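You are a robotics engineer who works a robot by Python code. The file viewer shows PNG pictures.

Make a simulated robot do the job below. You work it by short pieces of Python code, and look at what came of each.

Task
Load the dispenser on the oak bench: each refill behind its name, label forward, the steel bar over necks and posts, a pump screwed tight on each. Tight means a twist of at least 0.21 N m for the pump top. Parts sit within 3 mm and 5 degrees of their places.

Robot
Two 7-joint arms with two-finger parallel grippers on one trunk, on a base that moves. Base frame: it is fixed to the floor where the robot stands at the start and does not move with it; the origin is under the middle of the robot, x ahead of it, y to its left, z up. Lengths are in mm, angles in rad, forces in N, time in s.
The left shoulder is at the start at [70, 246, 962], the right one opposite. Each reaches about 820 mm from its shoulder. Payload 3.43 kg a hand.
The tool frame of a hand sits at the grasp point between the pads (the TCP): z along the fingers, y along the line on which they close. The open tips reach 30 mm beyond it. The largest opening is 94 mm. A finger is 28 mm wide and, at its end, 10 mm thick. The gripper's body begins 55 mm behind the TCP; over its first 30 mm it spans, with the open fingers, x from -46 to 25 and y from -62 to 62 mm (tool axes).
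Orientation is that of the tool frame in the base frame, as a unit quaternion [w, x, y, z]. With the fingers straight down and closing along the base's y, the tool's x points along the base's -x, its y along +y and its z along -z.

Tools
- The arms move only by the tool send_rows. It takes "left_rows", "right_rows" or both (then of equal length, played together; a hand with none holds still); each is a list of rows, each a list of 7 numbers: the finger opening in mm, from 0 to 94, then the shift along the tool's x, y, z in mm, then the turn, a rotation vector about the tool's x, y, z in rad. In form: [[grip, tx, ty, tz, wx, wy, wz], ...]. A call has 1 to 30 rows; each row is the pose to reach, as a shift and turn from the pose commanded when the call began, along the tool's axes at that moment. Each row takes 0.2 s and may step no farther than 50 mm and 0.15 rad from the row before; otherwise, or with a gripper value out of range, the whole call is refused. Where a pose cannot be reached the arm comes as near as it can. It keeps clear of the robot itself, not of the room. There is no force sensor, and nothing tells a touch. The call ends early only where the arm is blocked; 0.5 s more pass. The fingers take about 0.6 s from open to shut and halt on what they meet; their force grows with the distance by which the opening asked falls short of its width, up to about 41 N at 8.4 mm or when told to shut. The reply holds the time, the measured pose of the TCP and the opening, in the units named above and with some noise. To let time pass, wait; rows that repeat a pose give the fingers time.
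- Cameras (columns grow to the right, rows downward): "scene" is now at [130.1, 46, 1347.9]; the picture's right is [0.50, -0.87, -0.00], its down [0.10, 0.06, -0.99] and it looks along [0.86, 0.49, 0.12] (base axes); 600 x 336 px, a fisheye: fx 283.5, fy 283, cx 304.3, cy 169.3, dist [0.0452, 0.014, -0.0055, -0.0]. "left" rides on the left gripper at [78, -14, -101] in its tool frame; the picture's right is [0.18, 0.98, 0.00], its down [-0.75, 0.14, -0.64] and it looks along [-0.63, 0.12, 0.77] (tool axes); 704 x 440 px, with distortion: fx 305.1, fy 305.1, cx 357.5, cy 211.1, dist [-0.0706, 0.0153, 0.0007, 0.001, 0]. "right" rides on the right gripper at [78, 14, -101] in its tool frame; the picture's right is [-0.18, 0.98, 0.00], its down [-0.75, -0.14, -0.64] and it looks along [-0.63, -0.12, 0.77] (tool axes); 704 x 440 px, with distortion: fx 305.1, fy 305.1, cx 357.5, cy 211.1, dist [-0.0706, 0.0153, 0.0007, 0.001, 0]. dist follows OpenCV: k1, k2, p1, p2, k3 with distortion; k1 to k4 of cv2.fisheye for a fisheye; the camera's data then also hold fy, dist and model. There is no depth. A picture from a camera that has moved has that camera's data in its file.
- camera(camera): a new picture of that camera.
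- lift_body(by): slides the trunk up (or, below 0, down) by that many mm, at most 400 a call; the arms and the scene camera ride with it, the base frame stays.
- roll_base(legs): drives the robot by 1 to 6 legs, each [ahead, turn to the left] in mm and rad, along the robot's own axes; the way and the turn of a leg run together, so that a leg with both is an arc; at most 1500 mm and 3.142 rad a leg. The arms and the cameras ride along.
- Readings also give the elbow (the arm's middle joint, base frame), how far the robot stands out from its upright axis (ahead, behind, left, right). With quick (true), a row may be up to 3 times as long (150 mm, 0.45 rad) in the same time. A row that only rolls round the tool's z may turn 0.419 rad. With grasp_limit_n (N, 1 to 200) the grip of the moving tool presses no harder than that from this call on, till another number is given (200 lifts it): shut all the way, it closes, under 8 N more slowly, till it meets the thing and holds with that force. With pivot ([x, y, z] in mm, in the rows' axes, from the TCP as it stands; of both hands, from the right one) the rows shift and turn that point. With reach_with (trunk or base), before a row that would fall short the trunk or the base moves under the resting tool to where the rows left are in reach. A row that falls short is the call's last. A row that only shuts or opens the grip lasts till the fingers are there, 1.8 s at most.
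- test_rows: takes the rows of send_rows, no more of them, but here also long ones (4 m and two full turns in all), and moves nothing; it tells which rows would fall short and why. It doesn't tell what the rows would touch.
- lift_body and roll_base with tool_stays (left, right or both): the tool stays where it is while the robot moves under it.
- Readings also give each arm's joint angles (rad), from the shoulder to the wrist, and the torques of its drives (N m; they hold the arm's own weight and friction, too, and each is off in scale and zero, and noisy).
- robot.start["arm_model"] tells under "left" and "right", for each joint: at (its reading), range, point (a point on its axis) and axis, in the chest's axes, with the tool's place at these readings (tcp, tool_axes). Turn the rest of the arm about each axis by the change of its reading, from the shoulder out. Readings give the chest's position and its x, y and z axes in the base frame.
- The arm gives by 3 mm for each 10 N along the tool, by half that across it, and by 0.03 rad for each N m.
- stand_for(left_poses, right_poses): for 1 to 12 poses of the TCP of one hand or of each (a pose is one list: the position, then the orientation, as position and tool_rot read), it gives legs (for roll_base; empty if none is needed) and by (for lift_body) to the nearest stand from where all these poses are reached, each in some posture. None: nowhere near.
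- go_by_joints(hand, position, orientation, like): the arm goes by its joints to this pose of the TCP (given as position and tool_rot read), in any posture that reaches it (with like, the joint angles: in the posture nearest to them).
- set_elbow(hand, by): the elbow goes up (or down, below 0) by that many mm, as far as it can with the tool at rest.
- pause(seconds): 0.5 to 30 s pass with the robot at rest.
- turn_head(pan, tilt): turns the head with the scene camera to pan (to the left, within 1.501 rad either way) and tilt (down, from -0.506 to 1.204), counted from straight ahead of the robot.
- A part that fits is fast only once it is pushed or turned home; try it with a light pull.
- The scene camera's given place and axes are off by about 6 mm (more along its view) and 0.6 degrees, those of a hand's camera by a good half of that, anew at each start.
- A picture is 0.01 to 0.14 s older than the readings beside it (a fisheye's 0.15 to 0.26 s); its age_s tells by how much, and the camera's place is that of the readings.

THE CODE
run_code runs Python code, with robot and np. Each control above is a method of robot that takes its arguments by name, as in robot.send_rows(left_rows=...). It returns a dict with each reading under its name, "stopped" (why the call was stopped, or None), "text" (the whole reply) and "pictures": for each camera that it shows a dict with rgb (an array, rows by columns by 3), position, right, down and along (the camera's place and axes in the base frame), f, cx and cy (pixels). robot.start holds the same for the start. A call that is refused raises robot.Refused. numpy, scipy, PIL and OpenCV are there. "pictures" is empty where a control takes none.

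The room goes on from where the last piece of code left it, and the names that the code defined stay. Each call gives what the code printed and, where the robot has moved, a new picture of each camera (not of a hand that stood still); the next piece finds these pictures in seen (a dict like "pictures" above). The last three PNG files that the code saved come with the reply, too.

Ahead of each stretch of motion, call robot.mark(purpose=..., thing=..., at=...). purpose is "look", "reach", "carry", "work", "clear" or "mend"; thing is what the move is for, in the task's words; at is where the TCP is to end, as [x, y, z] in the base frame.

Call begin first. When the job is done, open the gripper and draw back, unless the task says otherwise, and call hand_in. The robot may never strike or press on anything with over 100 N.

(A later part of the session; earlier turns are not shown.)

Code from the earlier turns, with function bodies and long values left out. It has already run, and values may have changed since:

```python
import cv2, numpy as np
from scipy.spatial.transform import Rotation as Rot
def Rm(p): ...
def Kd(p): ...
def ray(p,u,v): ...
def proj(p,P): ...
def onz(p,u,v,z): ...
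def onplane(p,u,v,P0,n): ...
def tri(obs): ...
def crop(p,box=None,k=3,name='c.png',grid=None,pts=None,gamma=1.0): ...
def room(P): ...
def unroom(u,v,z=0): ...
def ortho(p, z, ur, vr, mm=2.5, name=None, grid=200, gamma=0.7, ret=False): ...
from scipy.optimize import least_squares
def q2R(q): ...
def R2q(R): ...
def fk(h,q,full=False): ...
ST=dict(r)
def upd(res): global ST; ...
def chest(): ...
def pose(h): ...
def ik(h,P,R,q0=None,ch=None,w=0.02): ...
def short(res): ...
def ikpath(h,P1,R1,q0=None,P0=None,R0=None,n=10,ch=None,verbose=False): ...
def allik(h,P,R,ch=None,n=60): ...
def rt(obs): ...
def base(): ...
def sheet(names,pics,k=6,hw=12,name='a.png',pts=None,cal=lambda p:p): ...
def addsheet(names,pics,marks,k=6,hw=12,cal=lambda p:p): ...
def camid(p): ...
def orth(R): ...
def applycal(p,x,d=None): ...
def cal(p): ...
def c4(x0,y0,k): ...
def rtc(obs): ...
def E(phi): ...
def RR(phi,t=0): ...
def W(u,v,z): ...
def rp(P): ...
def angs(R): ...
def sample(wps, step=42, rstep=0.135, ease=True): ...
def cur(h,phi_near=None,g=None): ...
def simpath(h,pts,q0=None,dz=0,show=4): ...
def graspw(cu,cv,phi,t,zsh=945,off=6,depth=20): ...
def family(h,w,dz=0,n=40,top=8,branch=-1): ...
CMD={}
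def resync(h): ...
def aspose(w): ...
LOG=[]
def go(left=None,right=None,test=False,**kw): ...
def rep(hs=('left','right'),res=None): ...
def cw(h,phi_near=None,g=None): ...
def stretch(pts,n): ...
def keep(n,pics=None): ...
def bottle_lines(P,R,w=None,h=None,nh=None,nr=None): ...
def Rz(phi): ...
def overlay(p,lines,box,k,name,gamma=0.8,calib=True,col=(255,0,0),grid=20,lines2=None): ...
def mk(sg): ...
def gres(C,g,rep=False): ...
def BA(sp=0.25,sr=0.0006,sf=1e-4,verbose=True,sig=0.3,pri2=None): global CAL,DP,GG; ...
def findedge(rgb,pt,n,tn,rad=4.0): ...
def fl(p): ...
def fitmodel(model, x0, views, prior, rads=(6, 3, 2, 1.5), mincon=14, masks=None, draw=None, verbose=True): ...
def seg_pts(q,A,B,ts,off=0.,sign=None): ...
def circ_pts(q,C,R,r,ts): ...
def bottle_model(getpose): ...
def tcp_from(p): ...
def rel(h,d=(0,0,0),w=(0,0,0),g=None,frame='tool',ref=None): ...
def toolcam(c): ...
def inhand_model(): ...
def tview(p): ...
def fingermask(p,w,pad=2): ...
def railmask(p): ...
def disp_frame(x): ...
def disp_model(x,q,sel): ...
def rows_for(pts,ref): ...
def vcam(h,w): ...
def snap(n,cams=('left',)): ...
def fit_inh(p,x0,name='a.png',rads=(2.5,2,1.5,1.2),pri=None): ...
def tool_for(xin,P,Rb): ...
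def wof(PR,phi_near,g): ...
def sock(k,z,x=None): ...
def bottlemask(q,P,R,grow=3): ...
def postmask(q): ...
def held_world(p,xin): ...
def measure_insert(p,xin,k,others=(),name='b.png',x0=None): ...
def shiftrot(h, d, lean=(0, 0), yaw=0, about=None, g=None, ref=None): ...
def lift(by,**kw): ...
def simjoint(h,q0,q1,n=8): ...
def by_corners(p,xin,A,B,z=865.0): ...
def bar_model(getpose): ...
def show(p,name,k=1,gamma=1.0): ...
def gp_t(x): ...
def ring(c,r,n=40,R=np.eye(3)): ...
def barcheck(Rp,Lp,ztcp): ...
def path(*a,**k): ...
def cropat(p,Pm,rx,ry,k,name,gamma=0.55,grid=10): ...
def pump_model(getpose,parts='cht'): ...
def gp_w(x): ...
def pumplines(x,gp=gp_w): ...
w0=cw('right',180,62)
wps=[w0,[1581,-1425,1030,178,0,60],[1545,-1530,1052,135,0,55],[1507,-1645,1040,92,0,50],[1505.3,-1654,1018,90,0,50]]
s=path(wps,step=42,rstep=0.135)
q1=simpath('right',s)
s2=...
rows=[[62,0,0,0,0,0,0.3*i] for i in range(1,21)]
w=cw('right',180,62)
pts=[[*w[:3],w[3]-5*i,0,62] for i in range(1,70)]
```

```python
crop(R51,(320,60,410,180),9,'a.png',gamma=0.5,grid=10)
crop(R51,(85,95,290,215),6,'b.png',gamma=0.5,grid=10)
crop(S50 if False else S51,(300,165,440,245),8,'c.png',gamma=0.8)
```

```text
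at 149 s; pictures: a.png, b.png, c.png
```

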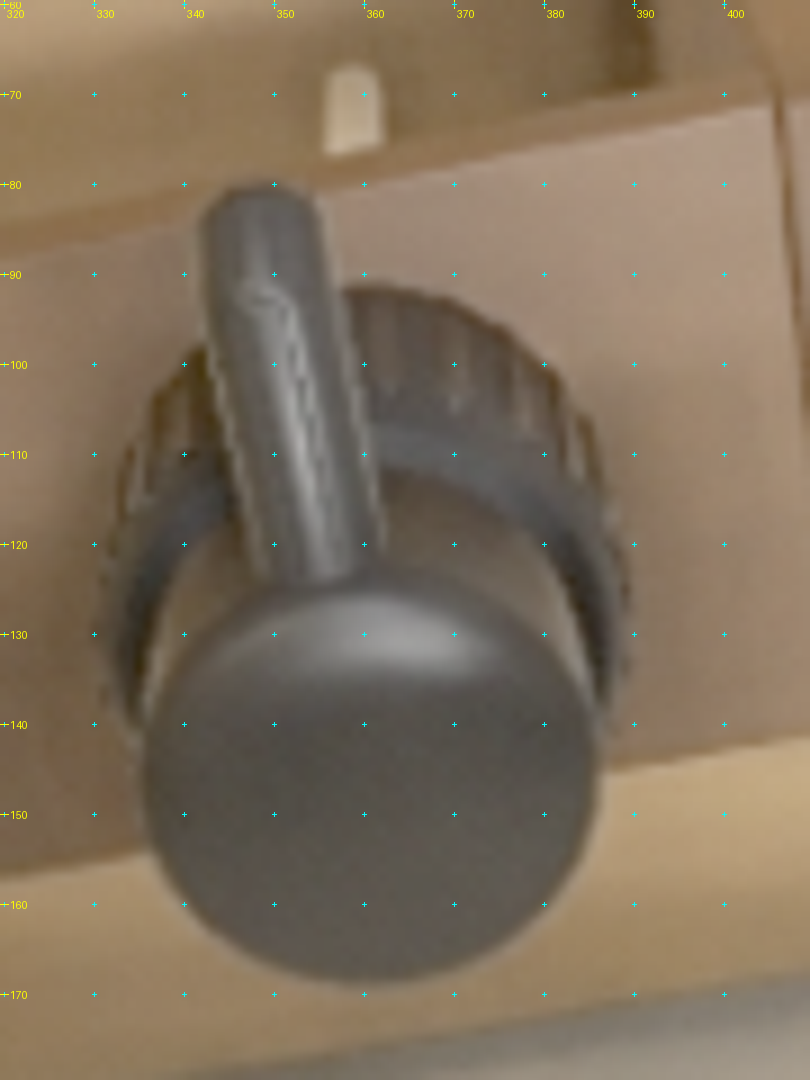

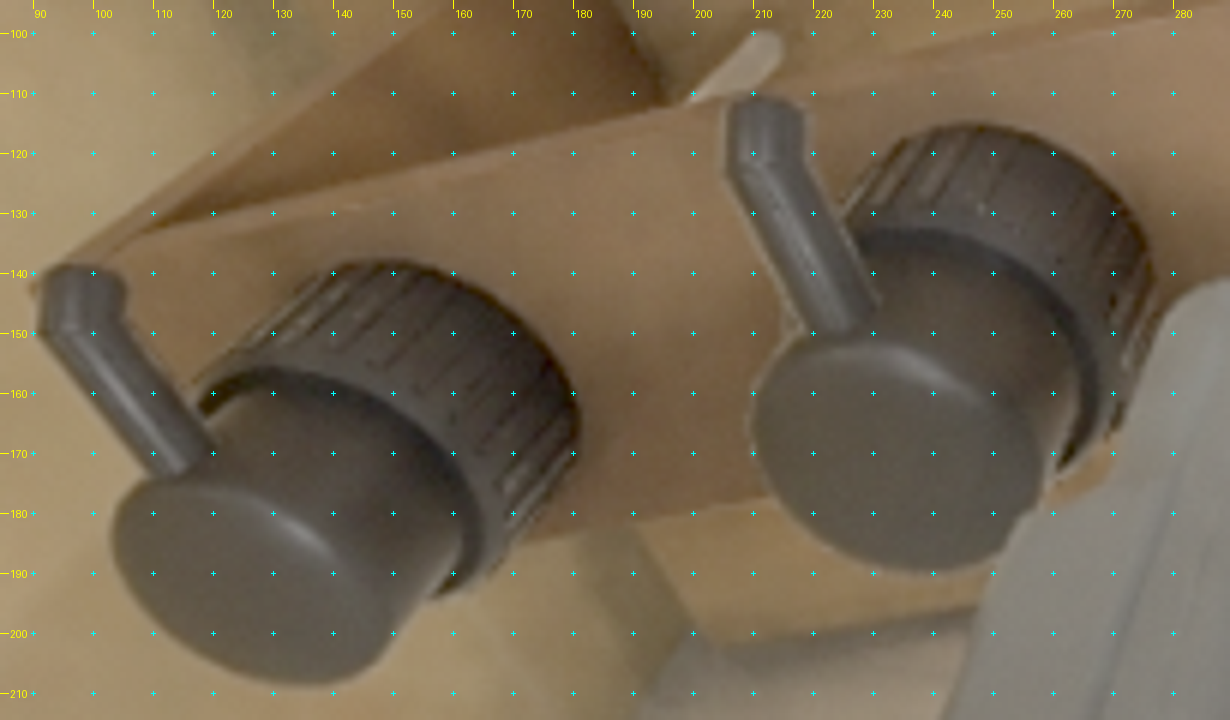

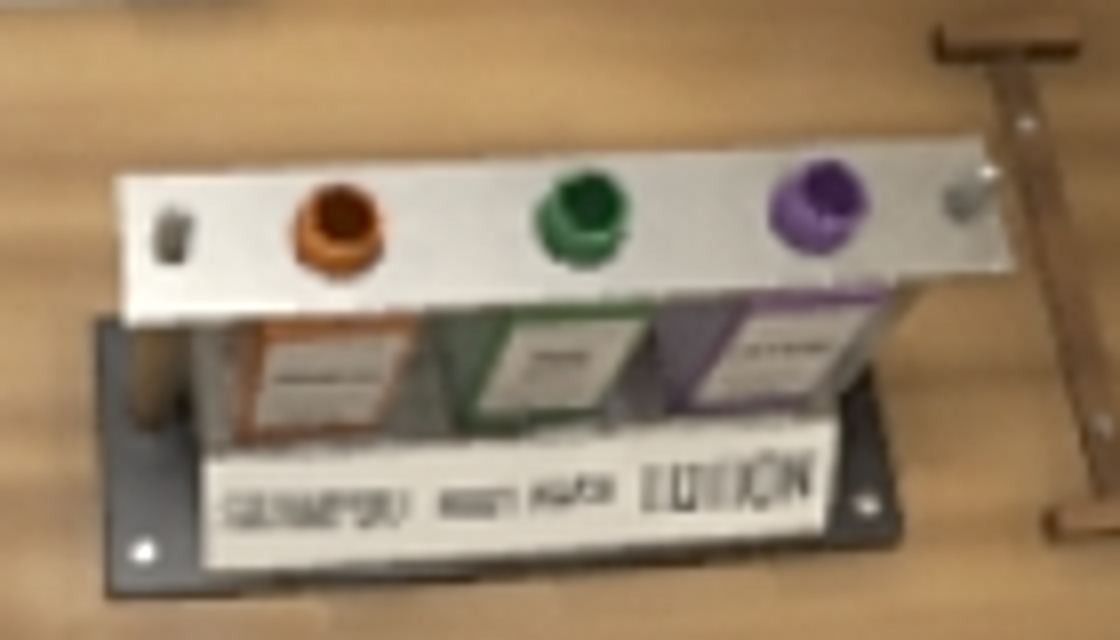

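```python
RRH=2.0
def torus_pts(q,C,R,r,rr,ts):
    Pc=C+r*(np.cos(ts)[:,None]*R[:,0]+np.sin(ts)[:,None]*R[:,1]); tg=-np.sin(ts)[:,None]*R[:,0]+np.cos(ts)[:,None]*R[:,1]
    m=np.cross(Pc-q['position'],tg); m/=np.linalg.norm(m,axis=1)[:,None]
    m*=np.sign(((Pc-C)*m).sum(1))[:,None]
    P=Pc+rr*m; uv=proj(q,P); t=proj(q,P+tg*1e-2)-uv; t/=np.linalg.norm(t,axis=1)[:,None]; return uv,np.c_[t[:,1],-t[:,0]]
def pump_pts(q,P,R,rc,hc,rh,ht,Lt,rt,parts='cht',tl=50):
    out=[]; c=R.T@(q['position']-P); a=np.arctan2(c[1],c[0]); d=np.hypot(c[0],c[1])
    def side(r,z0,z1,n):
        b=np.arccos(min(r/d,1))
        for s_ in(-1,1):
            e=r*np.array([np.cos(a+s_*b),np.sin(a+s_*b),0])
            out.append(seg_pts(q,P+R@(e+[0,0,z0]),P+R@(e+[0,0,z1]),np.linspace(0,1,n)))
    if 'c' in parts:
        side(rc,2,hc-3,6); out.append(circ_pts(q,P,R,rc,a+np.linspace(-1.25,1.25,24)))
    if 'h' in parts:
        side(rh,ht-6,ht-3,2); out.append(torus_pts(q,P+R[:,2]*(ht-RRH),R,rh-RRH,RRH,a+np.pi+np.linspace(-1.6,1.6,24)))
    if 't' in parts:
        side(rt,-Lt+3,-Lt+tl,8); out.append(circ_pts(q,P-R[:,2]*Lt,R,rt,a+np.linspace(-.2,.2,2)))
    return np.concatenate([o[0] for o in out]),np.concatenate([o[1] for o in out])
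def three(x,q,sel):
    o=[pump_pts(q,W(x[2*i],x[2*i+1],x[6]),Rz(0),x[7],19,x[8],x[9],x[10],2.3,tl=q.get('tl',50)) for i in q['which']]
    return np.concatenate([a[0] for a in o]),np.concatenate([a[1] for a in o]),1
def vw(p,which,tl=50): q=cal(p); q=dict(q); q['which']=which; q['tl']=tl; return q
V=[vw(R51,[0,1,2],12),vw(R32,[1,2]),vw(L28,[0,1]),vw(L37,[0]),vw(R40,[1,2])]
x3=fitmodel(three,[1505.5,-1654,1436,-1654,1366,-1654.5,941,16.1,12.8,38,101.7],V,[4]*6+[3,1,1,2,3],rads=(4,3,2,1.5),mincon=8,masks=[fingermask(R51,50),None,None,None,None],draw=[('a.png',4)]+[(None,0)]*4)
V=[vw(R51,[0,1,2],12)]
x3b=fitmodel(three,x3,V,[4]*6+[3,1,1,2,3],rads=(2,1.5),mincon=8,masks=[fingermask(R51,50)],draw=[('b.png',4)])
```

```text
fit [ 1505.203 -1654.292  1436.66  -1655.638  1367.235 -1656.736   940.14     15.999    12.856    38.193   102.774] sd [0.082 0.121 0.064 0.089 0.069 0.068 0.114 0.062 0.066 0.138 0.328] n 787 med 0.4598549986776245
fit [ 1506.556 -1651.743  1440.365 -1652.578  1374.158 -1653.273   948.532    15.502    12.23     35.97     97.863] sd [0.311 1.914 2.086 1.954 3.898 1.957 4.515 0.426 0.339 0.967 2.852] n 238 med 0.19574701823023907
at 149 s; pictures: a.png, b.png
```

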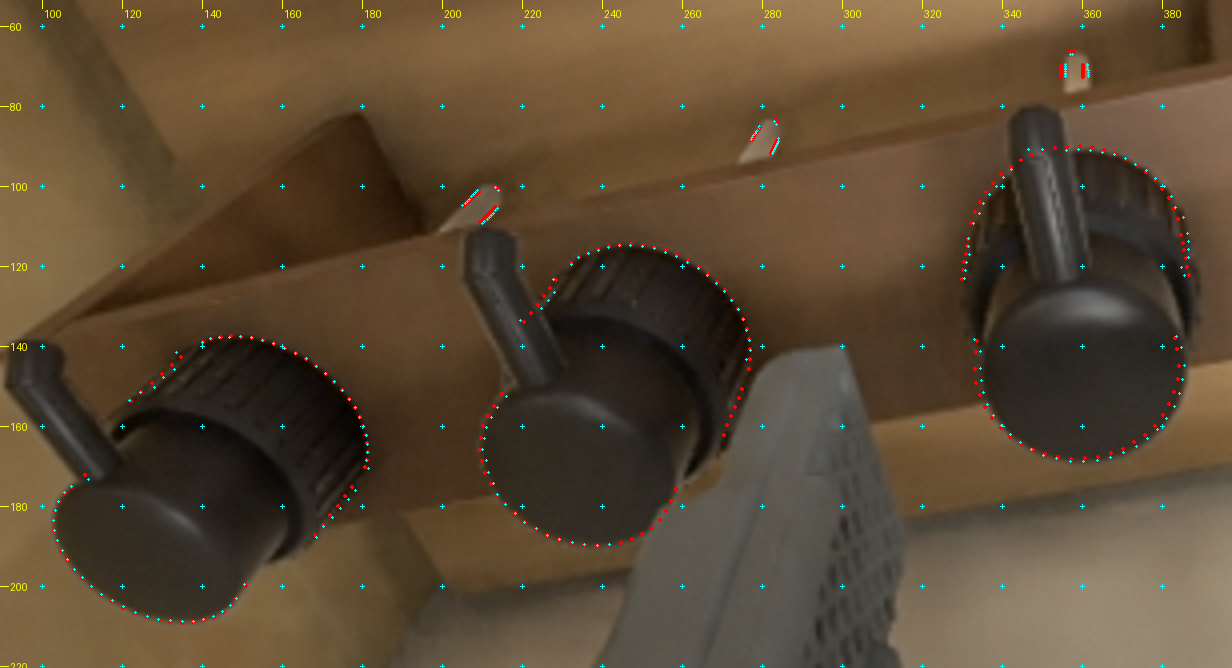

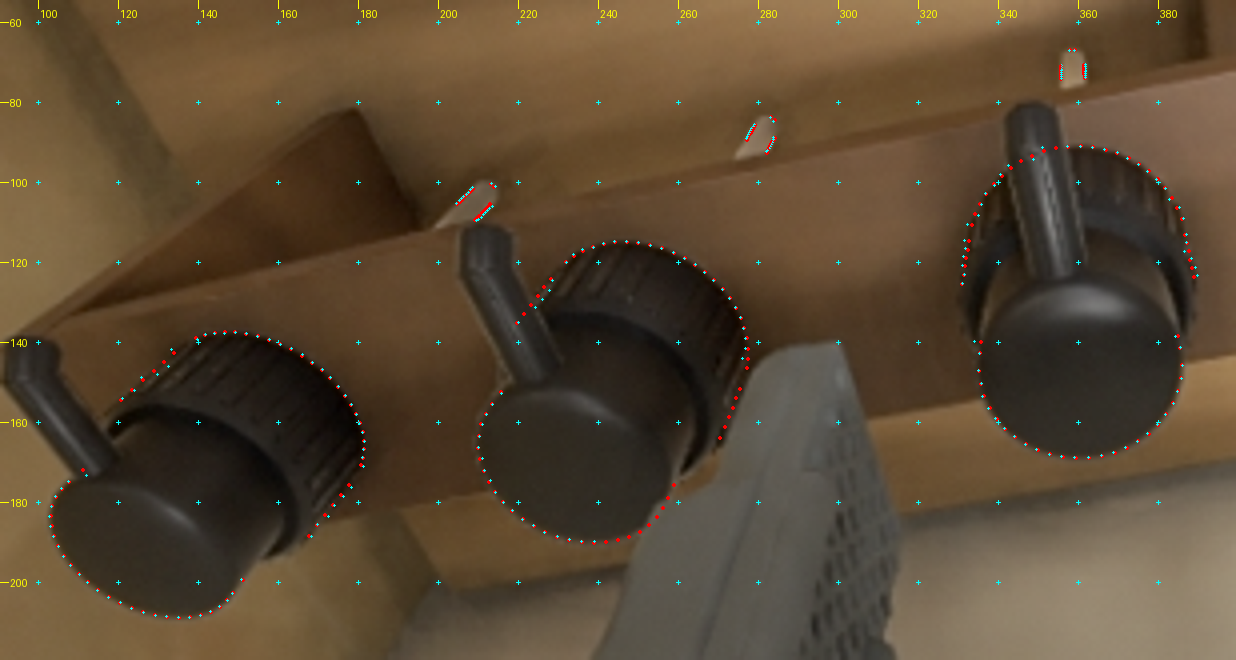

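```python
PS=[16.25,19,12.83,37.8,102.6,2.3]
FL=np.diag([1,-1,-1.])
def pumpt_pose(x): return np.array(x[:3]),Rot.from_rotvec(np.radians([x[3],x[4],0])).as_matrix()@FL
def pumpt(x,q,sel):
    P,R=pumpt_pose(x); uv,n=pump_pts(q,P,R,*PS,parts=q.get('parts','cht'),tl=q.get('tl',50)); return uv,n,1
def spoutmask(p,x,ang=0):
    T=tview(p); P,R=pumpt_pose(x); m=np.zeros(p['rgb'].shape[:2],np.uint8); a=np.radians(ang); Q=Rot.from_rotvec([0,0,a]).as_matrix()
    V=np.array([[r,y,z] for r in(11,36) for y in(-5,5) for z in(26,36)])@(Q@R).T+P
    cv2.fillConvexPoly(m,cv2.convexHull(proj(T,V).astype(np.int32)),1); return m
def fitpump(p,x0,w,tl=50,parts='cht',ang=0,draw='fit.png',pr=(3,3,3,1,1),rads=(5,3,2,1.5),k=6):
    T=tview(p); T['tl']=tl; T['parts']=parts
    return fitmodel(pumpt,x0,[T],list(pr),rads=rads,mincon=8,masks=[fingermask(p,w)|railmask(p)|spoutmask(p,x0,ang)],draw=[(draw,k)])
xp=fitpump(R51,[-1,-1.5,79,0,0],50,tl=12,pr=(3,3,3,.2,.2))
Pt,Rt=tcp_from(R51); print(rp(Pt),rp(Pt+Rt@xp[:3]), rp(pose('right')[0]))
T=tview(R51); print('spout knee',onplane(T,348.8,92,[0,0,xp[2]-34],[0,0,1]))
```

```text
fit [-1.541 -1.018 78.258 -0.055  0.044] sd [0.215 0.062 0.421 0.063 0.127] n 70 med 0.1419507611562629
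[ 1506.947 -1653.436  1018.656] [ 1506.065 -1655.181   940.401] [ 1506.865 -1653.261  1019.4  ]
spout knee [26.202 -1.461 44.258]
at 149 s; pictures: fit.png
```

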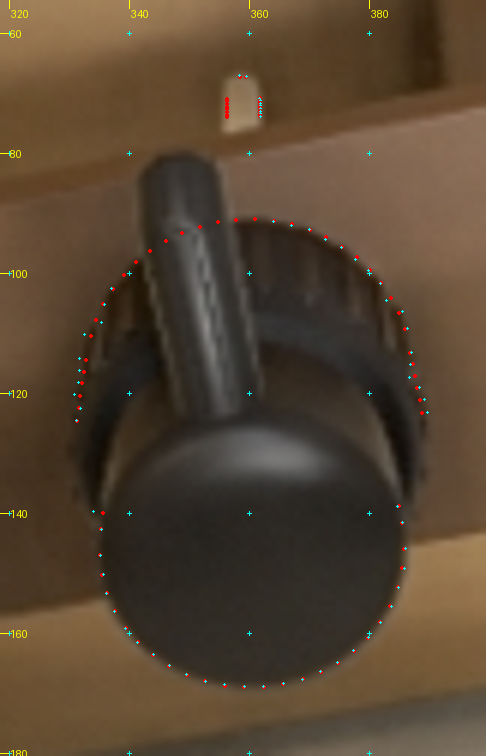

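```python
w0=cw('right',90,50); w=[1505.6,-1655.0,974.2,90,0,44]
go(right=path([w0,w],step=18))
snap(52,['right'])
xp=fitpump(R52,[-0.5,0,34,0,0],44,tl=25,pr=(3,3,3,.2,.2),k=5)
```

```text
right [ 1505.1 -1655.5   975.5] ang [90.1  0.1  0. ] g 44.7 q [1.991, 0.042, 0.155, 1.091, 0.087, -1.066, 0.401] el [ 1479. -1375.  1346.] | err [-0.5 -0.5  1.3] [-0.001 -0.002 -0.002]
    tq [20.19, 0.38, 1.15, -5.48, -0.16, 0.04, 0.04] t 150.5 chest z 1255.6
fit [ 0.716 -0.138 34.578  0.087  0.219] sd [0.168 0.059 0.245 0.089 0.133] n 76 med 0.26599420356356934
at 151 s; pictures: scene, right, fit.png
```

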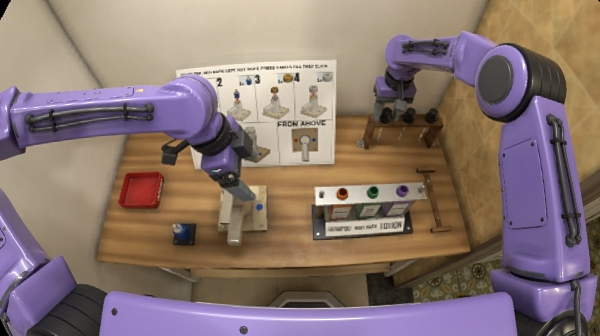

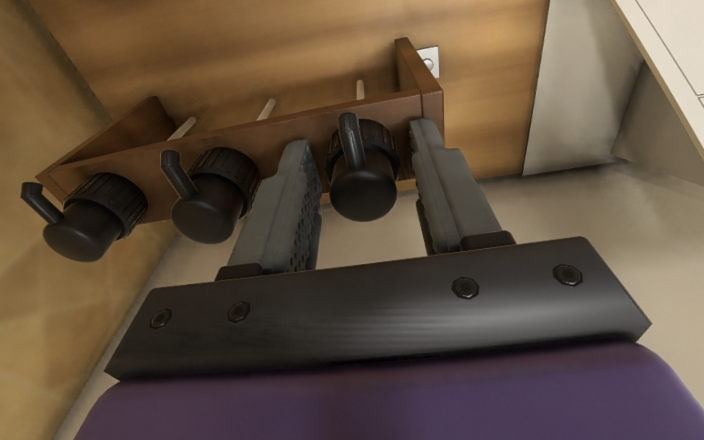

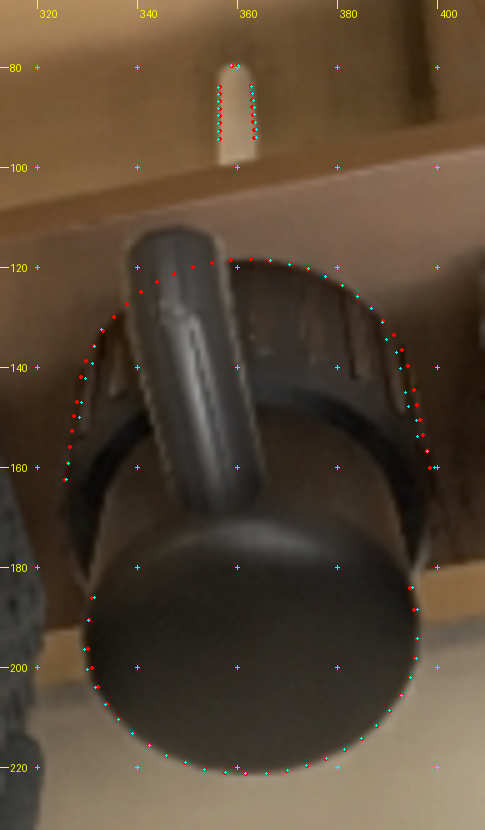

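```python
w=cw('right',90,0)
go(right=[w],grasp_limit_n=24)
snap(53,['right'])
xp=fitpump(R53,xp,32,tl=25,pr=(3,3,3,.5,.5),k=5)
if 29<ST['right_grip_width']<34:
    robot.mark(purpose='carry',thing='pump',at=list(W(1512,-1421.3,1010)))
    w2=list(w); w2[2]+=30
    go(right=path([w,w2],step=12))
    snap(54,['right'])
    xp2=fitpump(R54,xp,32,tl=10,pr=(3,3,3,1,1),k=5)
```

```text
right [ 1505.1 -1655.5   975.3] ang [90.1  0.1  0. ] g 32.2 q [1.99, 0.042, 0.155, 1.089, 0.087, -1.066, 0.401] el [ 1479. -1375.  1346.] | err [-0.5 -0.5  1.1] [-0.001 -0.002 -0.002]
    tq [20.26, 0.26, 1.69, -5.98, -0.05, 0.02, 0.05] t 151.5 chest z 1255.6
fit [ 0.652  0.056 34.347  0.068  0.295] sd [0.198 0.066 0.295 0.093 0.13 ] n 58 med 0.20697877076378948
right [ 1505.4 -1656.4  1005.5] ang [90.1  0.1  0. ] g 32.2 q [2.061, 0.045, 0.161, 1.121, 0.105, -1.117, 0.419] el [ 1477. -1364.  1363.] | err [-0.2 -1.4  1.3] [-0.001 -0.002 -0.002]
    tq [21.27, 0.34, 1.64, -5.34, -0.07, 0.01, 0.05] t 152.9 chest z 1255.6
fit [ 1.058 -0.192 33.17   0.653 -1.116] sd [0.2   0.105 0.292 0.215 0.145] n 43 med 0.11174323201084149
at 153 s; pictures: scene, right, fit.png
```

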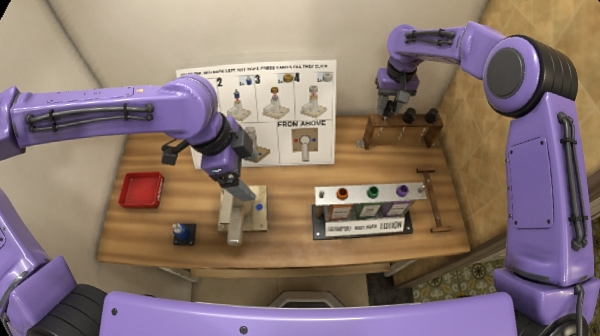

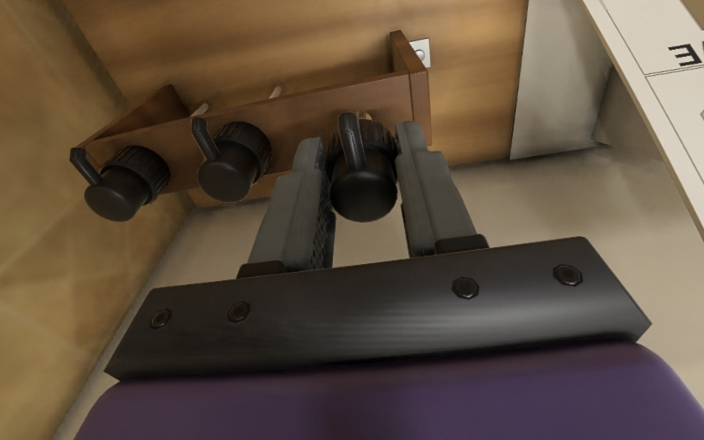

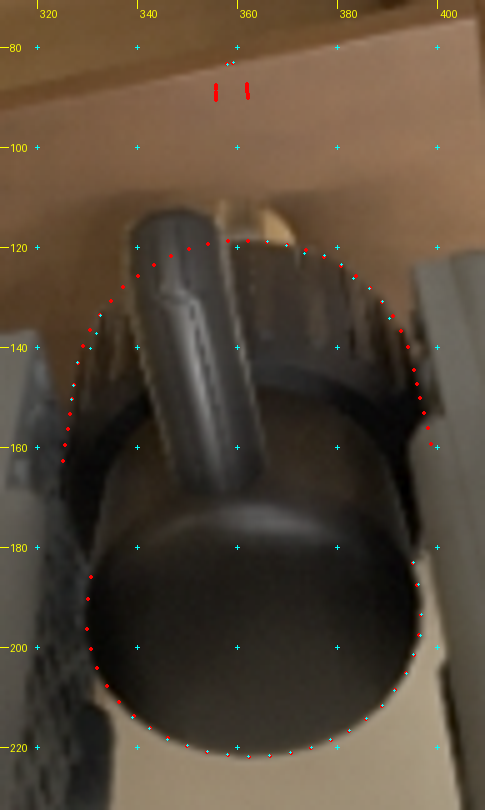

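```python
w0=cw('right',90,0)
up=path([w0,[1505.6,-1655.0,1135,90,0,0]],step=30)
qa=simpath('right',up)
def posture(w,q7,q2,h='right'):
    # joints at position w[:3], fingers down, with given q2 and q7; returns q, phi
    c,C=chest(); Pl=C.T@(W(*w[:3])-c); zl=C.T@np.array([0,0,-1.])
    def f(y):
        q=np.array([y[0],q2,y[1],y[2],y[3],y[4],q7]); p,R=fk(h,q); return np.r_[(p-Pl)/100,(R[:,2]-zl)*2]
    s=least_squares(f,[2.6,0.1,2.1,-0.2,-0.7]); y=s.x; q=np.array([y[0],q2,y[1],y[2],y[3],y[4],q7]); P,R,pts=fk(h,q,True)
    return q,angs(C@R)[0],np.round(rp(c+C@pts[3])),np.linalg.norm(s.fun)
for q2 in(0,0.1,0.2,0.3):
    print(q2,*posture([1511.5,-1420.7,1135],-2.7,q2))
qb,phib,_,_=posture([1511.5,-1420.7,1135],-2.6,0.2)
simjoint('right',qa,qb)
dn=path([[1511.5,-1420.7,1135,phib,0,0],[1511.5,-1420.7,1005,phib,0,0]],step=20)
qc=simpath('right',dn,q0=qb)
simpath('right',[[1511.5,-1420.7,1005,phib-5*i,0,0] for i in range(1,80)],q0=qc,show=6);
```

```text
[ 1506. -1655.  1095.    90.     0.] [ 2.23  0.06  0.18  1.14  0.17 -1.3   0.48] err 0.0 0.0 el [ 1475. -1344.  1409.]
   [ 1506. -1655.  1135.    90.     0.] [ 2.28  0.07  0.19  1.11  0.2  -1.41  0.52] err 0.0 0.0 el [ 1474. -1335.  1422.]
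0 [ 3.018  0.     0.086  2.228  0.229 -0.921 -2.7  ] 262.1523793341889 [ 1496. -1163.  1539.] 1.5999993317400842e-06
0.1 [ 3.008  0.1    0.121  2.228  0.086 -0.93  -2.7  ] 269.4420138736627 [ 1468. -1164.  1538.] 1.5999993275117685e-06
0.2 [ 2.994  0.2    0.159  2.229 -0.049 -0.955 -2.7  ] 276.7621453319149 [ 1440. -1167.  1533.] 1.5999993270792216e-06
0.3 [ 2.975  0.3    0.198  2.229 -0.172 -0.994 -2.7  ] 283.9223431227931 [ 1413. -1170.  1525.] 1.5999994880327905e-06
[ 1506. -1655.  1135.] [90.  0. -0.] tip z 1105 el [ 1474. -1335.  1422.] wrist [ 1506. -1655.  1325.]
[ 1504. -1633.  1140.] [112.  -0.  -0.] tip z 1110 el [ 1470. -1319.  1443.] wrist [ 1505. -1634.  1330.]
[ 1503. -1609.  1144.] [134.  -0.  -0.] tip z 1114 el [ 1466. -1301.  1461.] wrist [ 1504. -1609.  1334.]
[ 1502. -1582.  1146.] [157.  -1.  -0.] tip z 1116 el [ 1461. -1282.  1478.] wrist [ 1504. -1583.  1336.]
[ 1503. -1553.  1147.] [179.  -1.   0.] tip z 1117 el [ 1457. -1261.  1493.] wrist [ 1505. -1554.  1337.]
[ 1504. -1523.  1147.] [202.  -0.   0.] tip z 1116 el [ 1453. -1239.  1507.] wrist [ 1506. -1523.  1337.]
[ 1506. -1490.  1145.] [225.  -0.   0.] tip z 1114 el [ 1449. -1216.  1518.] wrist [ 1508. -1491.  1335.]
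[ 1509. -1456.  1141.] [248.  -0.   0.] tip z 1110 el [ 1444. -1191.  1526.] wrist [ 1509. -1456.  1331.]
[ 1512. -1421.  1135.] [271.  -0.   0.] tip z 1105 el [ 1440. -1167.  1533.] wrist [ 1512. -1421.  1325.]
   [ 1512. -1421.  1070.   271.     0.] [ 2.8   0.27  0.18  2.26 -0.33 -0.76 -2.48] err 0.0 0.0 el [ 1420. -1216.  1510.]
   [ 1512. -1421.  1005.   271.     0.] [ 2.6   0.19  0.15  2.24 -0.45 -0.52 -2.49] err 0.0 0.0 el [ 1439. -1268.  1485.]
   [ 1512. -1421.  1005.   241.     0.] [ 2.62  0.09  0.12  2.24 -0.22 -0.48 -2.17] err 0.0 0.0 el [ 1468. -1267.  1490.]
   [ 1512. -1421.  1005.   211.     0.] [ 2.62 -0.    0.09  2.23  0.01 -0.45 -1.86] err 0.0 0.0 el [ 1493. -1266.  1493.]
   [ 1512. -1421.  1005.   181.     0.] [ 2.63 -0.09  0.06  2.23  0.25 -0.46 -1.54] err 0.0 0.0 el [ 1518. -1265.  1493.]
   [ 1512. -1421.  1005.   151.     0.] [ 2.63 -0.18  0.03  2.23  0.48 -0.48 -1.2 ] err 0.0 0.0 el [ 1542. -1264.  1490.]
   [ 1512. -1421.  1005.   121.     0.] [ 2.64 -0.27 -0.    2.23  0.7  -0.52 -0.83] err 0.0 0.0 el [ 1566. -1262.  1486.]
   [ 1512. -1421.  1005.    91.     0.] [ 2.63 -0.36 -0.04  2.23  0.89 -0.58 -0.44] err 0.0 0.0 el [ 1590. -1259.  1479.]
   [ 1512. -1421.  1005.    61.     0.] [ 2.63 -0.38 -0.05  2.23  0.94 -0.59  0.06] err 0.0 0.0 el [ 1597. -1258.  1476.]
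   [ 1512. -1421.  1005.    31.     0.] [ 2.63 -0.38 -0.05  2.23  0.94 -0.59  0.58] err 0.0 0.0 el [ 1597. -1258.  1476.]
   [ 1512. -1421.  1005.     1.     0.] [ 2.63 -0.38 -0.05  2.23  0.94 -0.59  1.11] err 0.0 0.0 el [ 1597. -1258.  1476.]
   [ 1512. -1421.  1005.   -29.     0.] [ 2.63 -0.38 -0.05  2.23  0.94 -0.59  1.63] err 0.0 0.0 el [ 1597. -1258.  1476.]
   [ 1512. -1421.  1005.   -59.     0.] [ 2.63 -0.38 -0.05  2.23  0.94 -0.59  2.15] err 0.0 0.0 el [ 1597. -1258.  1476.]
   [ 1512. -1421.  1005.   -89.     0.] [ 2.63 -0.38 -0.05  2.23  0.94 -0.59  2.68] err 0.0 0.0 el [ 1597. -1258.  1476.]
   [ 1512. -1421.  1005.  -119.     0.] [ 2.63 -0.38 -0.07  2.27  1.11 -0.57  2.98] err 5.4 0.059 el [ 1596. -1259.  1476.]
   [ 1512. -1421.  1005.  -124.     0.] [ 2.63 -0.38 -0.08  2.29  1.18 -0.56  2.98] err 7.6 0.082 el [ 1596. -1259.  1476.]
at 153 s; pictures: none, as the robot has not moved
```

```python
tgt=[1511.7,-1422,1128]
qb,phib,el,_=posture(tgt,-2.75,0.33); print(qb,phib,el)
up=path([w0,[1505.6,-1655.0,1128,90,0,0]],step=30)
go(right=up)
qa=np.array(ST['right_joint angles'])
simjoint('right',qa,qb,4)
def gj(w,like,h='right'):
    P=W(*w[:3]); R=RR(w[3],w[4] if len(w)>4 else 0); x,y,z,ww=Rot.from_matrix(R).as_quat()
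    r=upd(robot.go_by_joints(hand=h,position=list(map(float,P)),orientation=[float(ww),float(x),float(y),float(z)],like=list(map(float,like))))
    LOG.append(r); CMD[h]=(P,R)
    if r['stopped']: print('STOPPED',r['stopped'],r['text']); resync(h)
    rep([h]); return r
if abs(ST['right_position'][2]-1128)<4 and 30<ST['right_grip_width']<34 and qb[0]<2.95:
    r=gj([*tgt,phib,0],qb); print(r['text'])
snap(55,['right','left'])
show(R55,'r55.png',2,0.7)
```

```text
[ 2.947  0.33   0.212  2.229 -0.227 -0.985 -2.75 ] 289.05141229946304 [ 1405. -1177.  1521.]
right [ 1506.2 -1652.8  1129.1] ang [90.1  0.1  0. ] g 32.2 q [2.283, 0.063, 0.182, 1.126, 0.202, -1.386, 0.506] el [ 1472. -1338.  1420.] | err [0.6 2.2 1.1] [-0.001 -0.002 -0.002]
    tq [20.25, 0.59, 1.59, -6.76, -0.01, -0.06, 0.16] t 154.8 chest z 1255.6
[ 1506. -1654.  1131.] [90.  0.  0.] tip z 1101 el [ 1475. -1335.  1423.] wrist [ 1506. -1653.  1321.]
[ 1493. -1607.  1136.] [137.  -1.  -0.] tip z 1106 el [ 1457. -1303.  1459.] wrist [ 1496. -1609.  1326.]
[ 1492. -1551.  1138.] [186.  -1.   1.] tip z 1107 el [ 1439. -1264.  1487.] wrist [ 1495. -1554.  1328.]
[ 1499. -1489.  1135.] [237.   0.   1.] tip z 1105 el [ 1422. -1222.  1508.] wrist [ 1501. -1492.  1325.]
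[ 1512. -1422.  1128.] [289.  -0.   0.] tip z 1098 el [ 1405. -1176.  1521.] wrist [ 1512. -1422.  1318.]
right [ 1512.2 -1421.4  1127.3] ang [289.    0.3   0.1] g 32.2 q [2.88, 0.545, 0.323, 2.225, -0.435, -1.134, -2.499] el [ 1349. -1187.  1491.] | err [ 0.5  0.6 -0.7] [-0.001 -0.006  0.   ]
    tq [10.31, -2.83, 5.05, -5.12, 0.03, -0.13, 0.1] t 158.4 chest z 1255.4
time_s: 158.4
left_position: [2317.9, 263.0, 1083.6]
left_tool_rot: [0.051, 0.916, 0.379, -0.119]
left_grip_width: 80.0
left_joint angles: [2.342, 0.841, 0.827, 2.279, -0.86, -1.096, -0.087]
left_joint torques: [11.73, -3.02, 4.68, -4.13, -0.03, -0.05, -0.01]
left_elbow: [2458.5, 591.7, 1385.8]
right_position: [2075.2, 28.0, 1127.3]
right_tool_rot: [0.0, 0.972, -0.233, -0.003]
right_grip_width: 32.2
right_joint angles: [2.88, 0.545, 0.323, 2.225, -0.435, -1.134, -2.499]
right_joint torques: [10.31, -2.83, 5.05, -5.12, 0.03, -0.13, 0.1]
right_elbow: [1795.4, 83.1, 1490.9]
trunk travel left (down, up): [-834.0, 6.0]
robot x, y, heading: [1974.7, 465.4, -0.838]
stands out: [496.0, 272.0, 524.0, 461.0]
chest position: [1974.5, 466.5, 1255.4]
chest axes: [[0.6698, -0.7425, -0.0001], [0.7425, 0.6698, -0.0001], [0.0001, 0.0, 1.0]]
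head pan, tilt: [0.0, 1.052]
at 158 s; pictures: scene, right, r55.png
```

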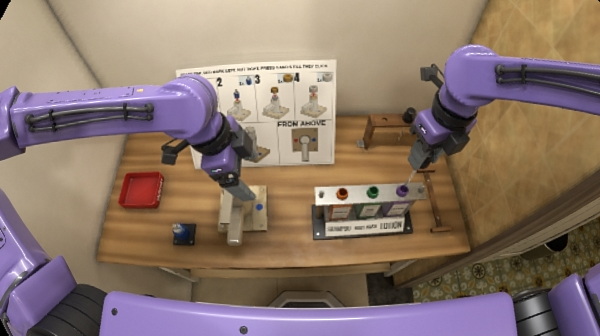

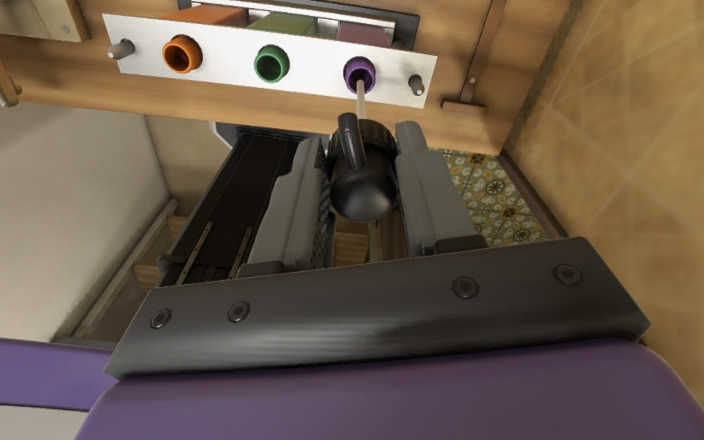

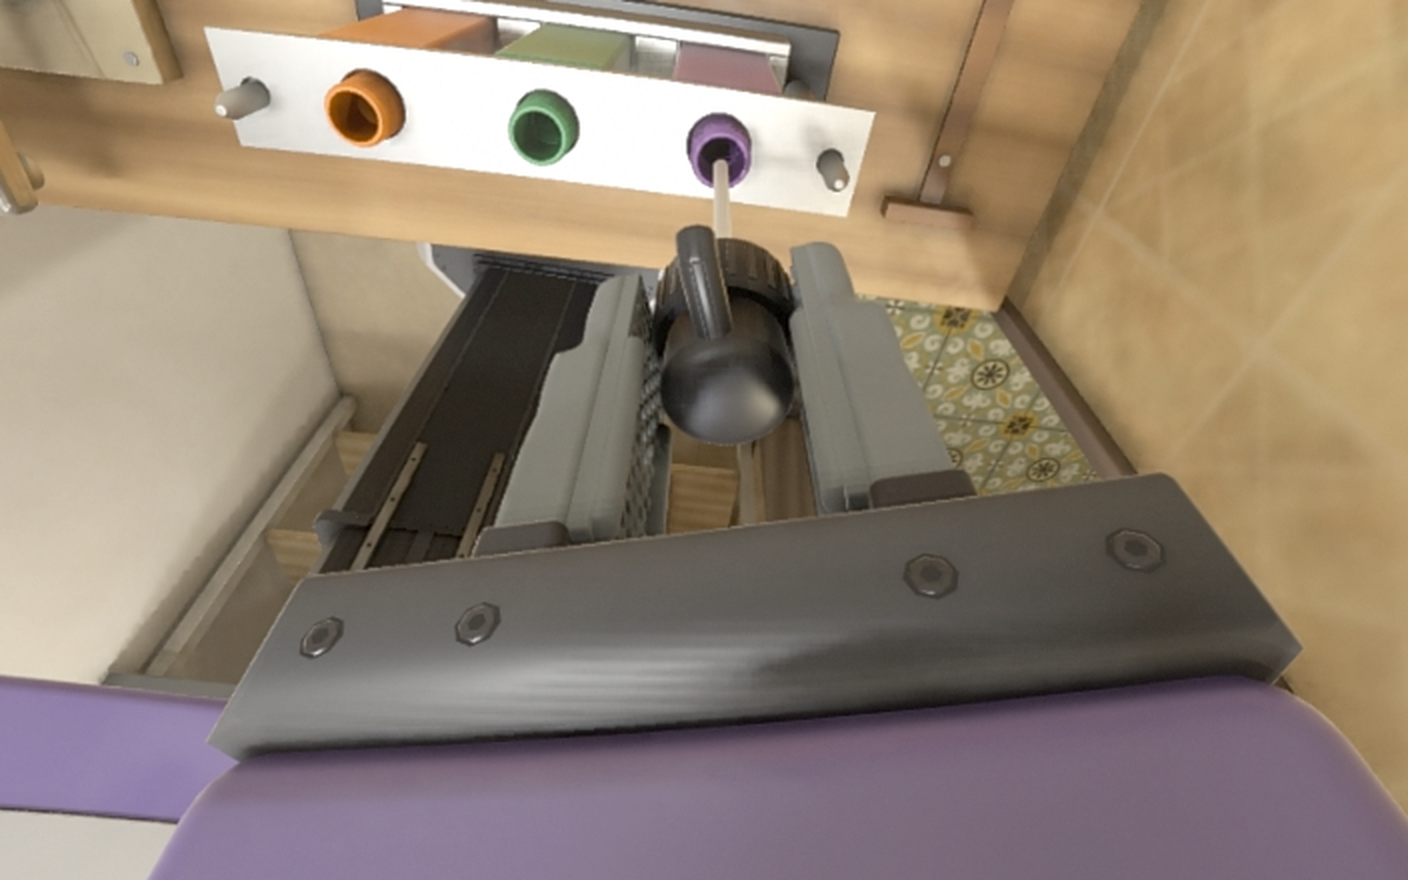

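```python
xp=fitpump(R55,[0.65,0,34.4,0,0],32,tl=55,pr=(3,3,3,1,1),k=5,rads=(3,2,1.5),draw='a.png')
# dispenser top in the tool frame: bar + three neck rims
def top_model(x,q,sel):
    P=W(*x[:3]); R=Rot.from_rotvec(np.radians(W(x[4],x[5],0))).as_matrix()@Rz(x[3]); out=[]; w,L=44.0,259.42
    for s_ in(-1,1):
        out.append(seg_pts(q,P+R@[-L/2,s_*w/2,0],P+R@[L/2,s_*w/2,0],np.linspace(.03,.97,50)))
        out.append(seg_pts(q,P+R@[s_*L/2,-w/2,0],P+R@[s_*L/2,w/2,0],np.linspace(.15,.85,9)))
    for i,k in enumerate((-1,0,1)):
        out.append(circ_pts(q,P+R@[k*69.9+x[6+3*i],x[7+3*i],x[8+3*i]],R,9.4,np.linspace(0,6.283,24,endpoint=False)))
    return np.concatenate([o[0] for o in out]),np.concatenate([o[1] for o in out]),1
def pumpmask(p,x,ang=0):
    T=tview(p); P,R=pumpt_pose(x); m=spoutmask(p,x,ang)
    V=np.r_[ring(P,17.5,R=R),ring(P+R[:,2]*20,17.5,R=R),ring(P+R[:,2]*39,14,R=R)]
    cv2.fillConvexPoly(m,cv2.convexHull(proj(T,V).astype(np.int32)),1)
    V=np.r_[ring(P,4,R=R),ring(P-R[:,2]*104,4,R=R)]
    cv2.fillConvexPoly(m,cv2.convexHull(proj(T,V).astype(np.int32)),1); return m
xtop0=[1582.6,-1419.9,962.7,0.7,0,0,-1,0,16.3,0,0,16.3,0,0,16.3]
xtop=fitmodel(top_model,xtop0,[cal(R55)],[3,3,3,.5,.3,.3]+[1.5,1.5,1.5]*3,rads=(3,2,1.5),masks=[pumpmask(R55,xp)|fingermask(R55,32)],draw=[('b.png',4)])
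def necks(x):
    P=W(*x[:3]); R=Rot.from_rotvec(np.radians(W(x[4],x[5],0))).as_matrix()@Rz(x[3])
    return [P+R@[k*69.9+x[6+3*i],x[7+3*i],x[8+3*i]] for i,k in enumerate((-1,0,1))]
Pt,Rt=tcp_from(R55)
for n in necks(xtop): print(np.round(rp(n),1),np.round(Rt.T@(n-Pt),1))
P,R=pumpt_pose(xp); print('tube end tool',P-R[:,2]*102.6,'room',rp(Pt+Rt@(P-R[:,2]*102.6)))
qc=simpath('right',path([cw('right',289,0),[1511.5,-1420.7,1020,285,0,0]],step=20),show=2)
```

```text
fit [ 0.928  0.045 33.797 -0.127  0.271] sd [0.197 0.059 0.323 0.078 0.133] n 54 med 0.21905976837709218
fit [ 1582.693 -1420.691   962.082     0.826     0.092     0.186    -1.232     1.289    16.272     0.122     0.593    16.225     1.235     1.482    14.115] sd [0.238 0.079 0.285 0.071 0.254 0.246 0.338 0.427 1.456 0.456 0.379 1.196 1.145 0.611 2.027] n 195 med 0.11106899874148868
[ 1511.6 -1420.5   978.6] [ -1.   -0.1 148.3]
[ 1582.9 -1420.1   978.3] [ 21.9 -67.6 148.5]
[ 1653.8 -1418.2   976. ] [  43.3 -135.3  150.7]
tube end tool [  1.414   0.272 136.396] room [ 1512.017 -1422.879   990.527]
   [ 1512. -1422.  1100.   288.     0.] [ 2.82  0.53  0.3   2.25 -0.52 -1.03 -2.48] err 0.0 0.0 el [ 1354. -1200.  1488.]
   [ 1512. -1421.  1065.   287.     0.] [ 2.73  0.49  0.28  2.25 -0.62 -0.9  -2.46] err 0.0 0.0 el [ 1362. -1223.  1481.]
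   [ 1512. -1421.  1030.   285.     0.] [ 2.63  0.45  0.26  2.25 -0.71 -0.77 -2.43] err 0.0 0.0 el [ 1373. -1248.  1472.]
   [ 1512. -1421.  1020.   285.     0.] [ 2.6   0.43  0.25  2.24 -0.74 -0.74 -2.42] err 0.0 0.0 el [ 1376. -1255.  1469.]
at 158 s; pictures: a.png, b.png
```

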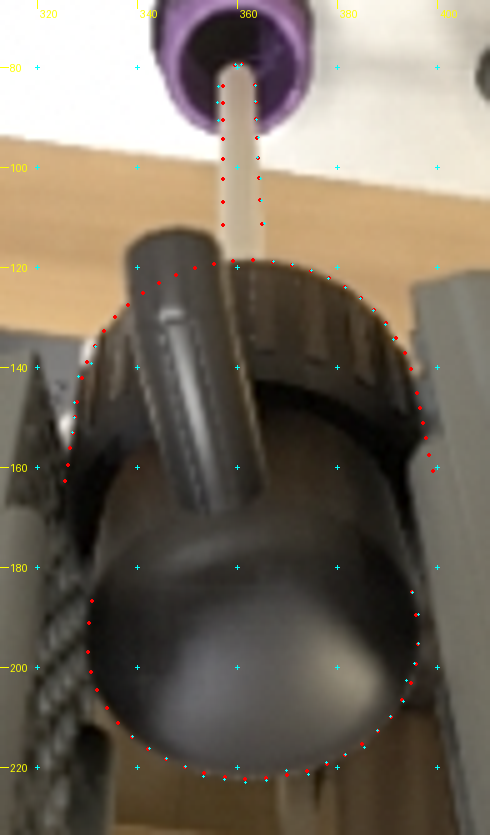

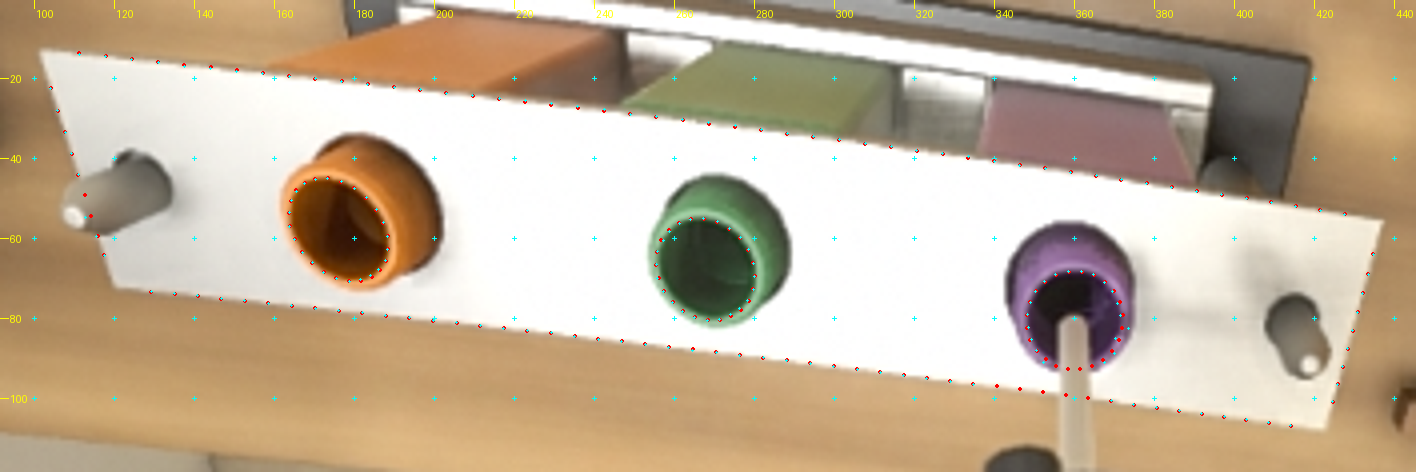

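```python
xtop55=xtop.copy()
w0=cw('right',289,0); w=[1511.2,-1419.8,1019,288,0,0]
go(right=path([w0,[1511.2,-1419.8,1105,289,0,0],w],step=22))
snap(56,['right','left'])
def fittop(p,xp,w=32,ang=0,x0=None,draw='b.png',extra=None,nsd=0.05,rads=(5,3,2,1.5)):
    m=pumpmask(p,xp,ang)|fingermask(p,w)|railmask(p)
    if extra is not None: m=m|extra
    x=fitmodel(top_model,xtop55 if x0 is None else x0,[cal(p)],[3,3,3,.5,.3,.3]+[nsd]*9,rads=rads,masks=[m],draw=[(draw,3)] if draw else None,verbose=False)
    Pt,Rt=tcp_from(p); N=[Rt.T@(n-Pt) for n in necks(x)]
    R=Rot.from_rotvec(np.radians(W(x[4],x[5],0))).as_matrix()
    print('bar',np.round(x[:6],2),'necks in tool',*[np.round(n,2) for n in N],'up in tool deg',np.round(np.degrees((Rt.T@R[:,2])[:2]),2))
    return x,N
xp_=fitpump(R56,xp,32,parts='ch',pr=(3,3,3,.1,.1),k=5,rads=(3,2,1.5),draw='a.png')
x,N=fittop(R56,xp)
```

```text
right [ 1510.4 -1418.4  1019.4] ang [288.    0.1   0.3] g 32.2 q [2.583, 0.497, 0.284, 2.251, -0.815, -0.798, -2.384] el [ 1359. -1254.  1460.] | err [-0.8  1.4  0.4] [-0.004 -0.001  0.   ]
    tq [12.33, -1.92, 4.82, -3.46, -0.14, 0.1, 0.18] t 160.2 chest z 1255.1
fit [ 0.956  0.014 33.742 -0.089  0.268] sd [0.218 0.082 0.309 0.115 0.1  ] n 40 med 0.2764852835310002
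bar [ 1583.06 -1420.83   961.64     0.73    -0.44     0.04] necks in tool [ 1.61  0.15 39.67] [ 23.8  -67.57  39.46] [  43.72 -136.65   41.32] up in tool deg [-0.56  0.04]
at 160 s; pictures: scene, right, a.png, b.png
```

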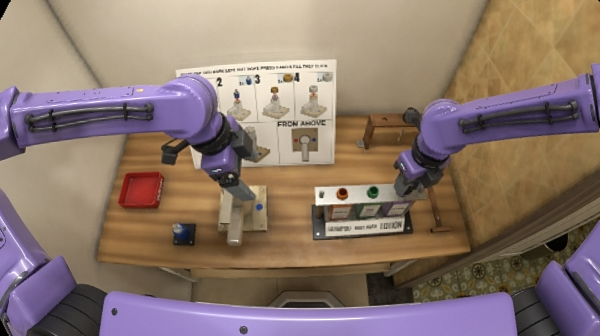

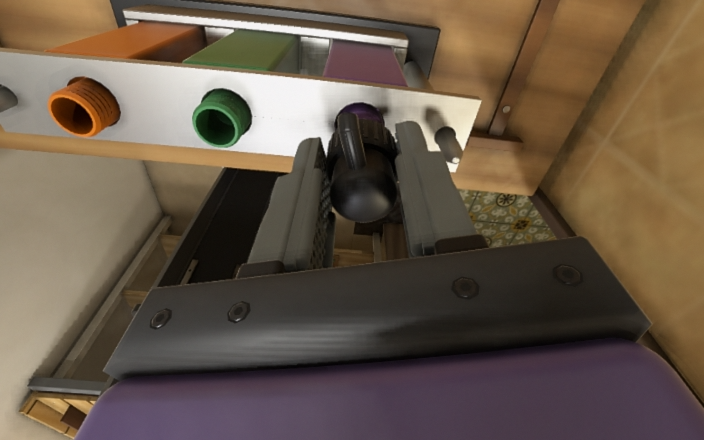

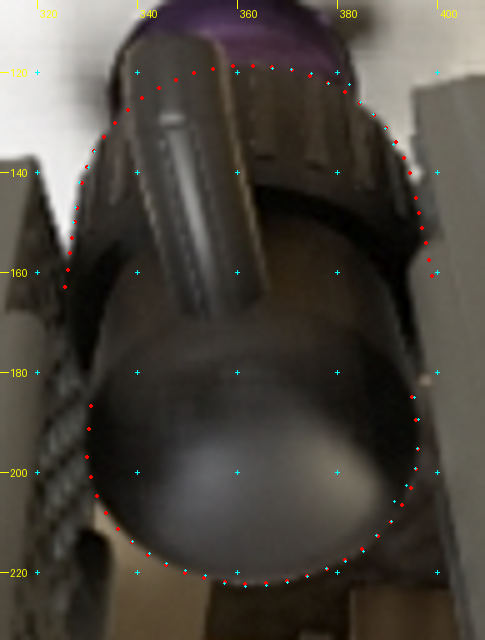

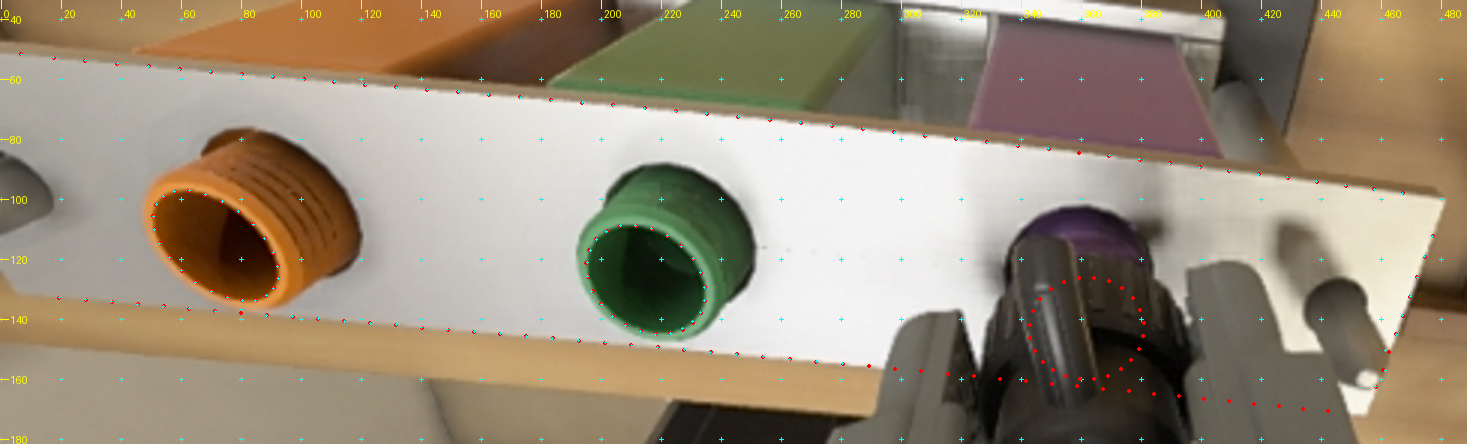

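```python
w0=cw('right',288,0); w=[1511.4,-1420.3,1008,288,0,0]
go(right=path([w0,w],step=4))
snap(57,['right','left'])
xp_=fitpump(R57,xp,32,parts='ch',pr=(3,3,3,.1,.1),k=5,rads=(3,2,1.5),draw='a.png')
x,N=fittop(R57,xp)
```

```text
right [ 1511.4 -1420.2  1008.4] ang [288.    0.1   0.3] g 32.2 q [2.55, 0.482, 0.284, 2.239, -0.84, -0.766, -2.377] el [ 1364. -1263.  1453.] | err [-0.   0.1  0.4] [-0.004 -0.001  0.   ]
    tq [12.46, -2.23, 4.64, -2.62, -0.14, -0.01, 0.17] t 161.7 chest z 1255.1
fit [ 1.384  0.072 33.229 -0.109  0.271] sd [0.209 0.097 0.335 0.102 0.1  ] n 40 med 0.37512402152482793
bar [ 1583.34 -1421.45   960.99     0.81    -0.63    -0.04] necks in tool [-0.21  0.61 29.81] [ 22.06 -67.08  29.5 ] [  41.91 -136.06   31.24] up in tool deg [-0.68  0.09]
at 162 s; pictures: scene, right, a.png, b.png
```

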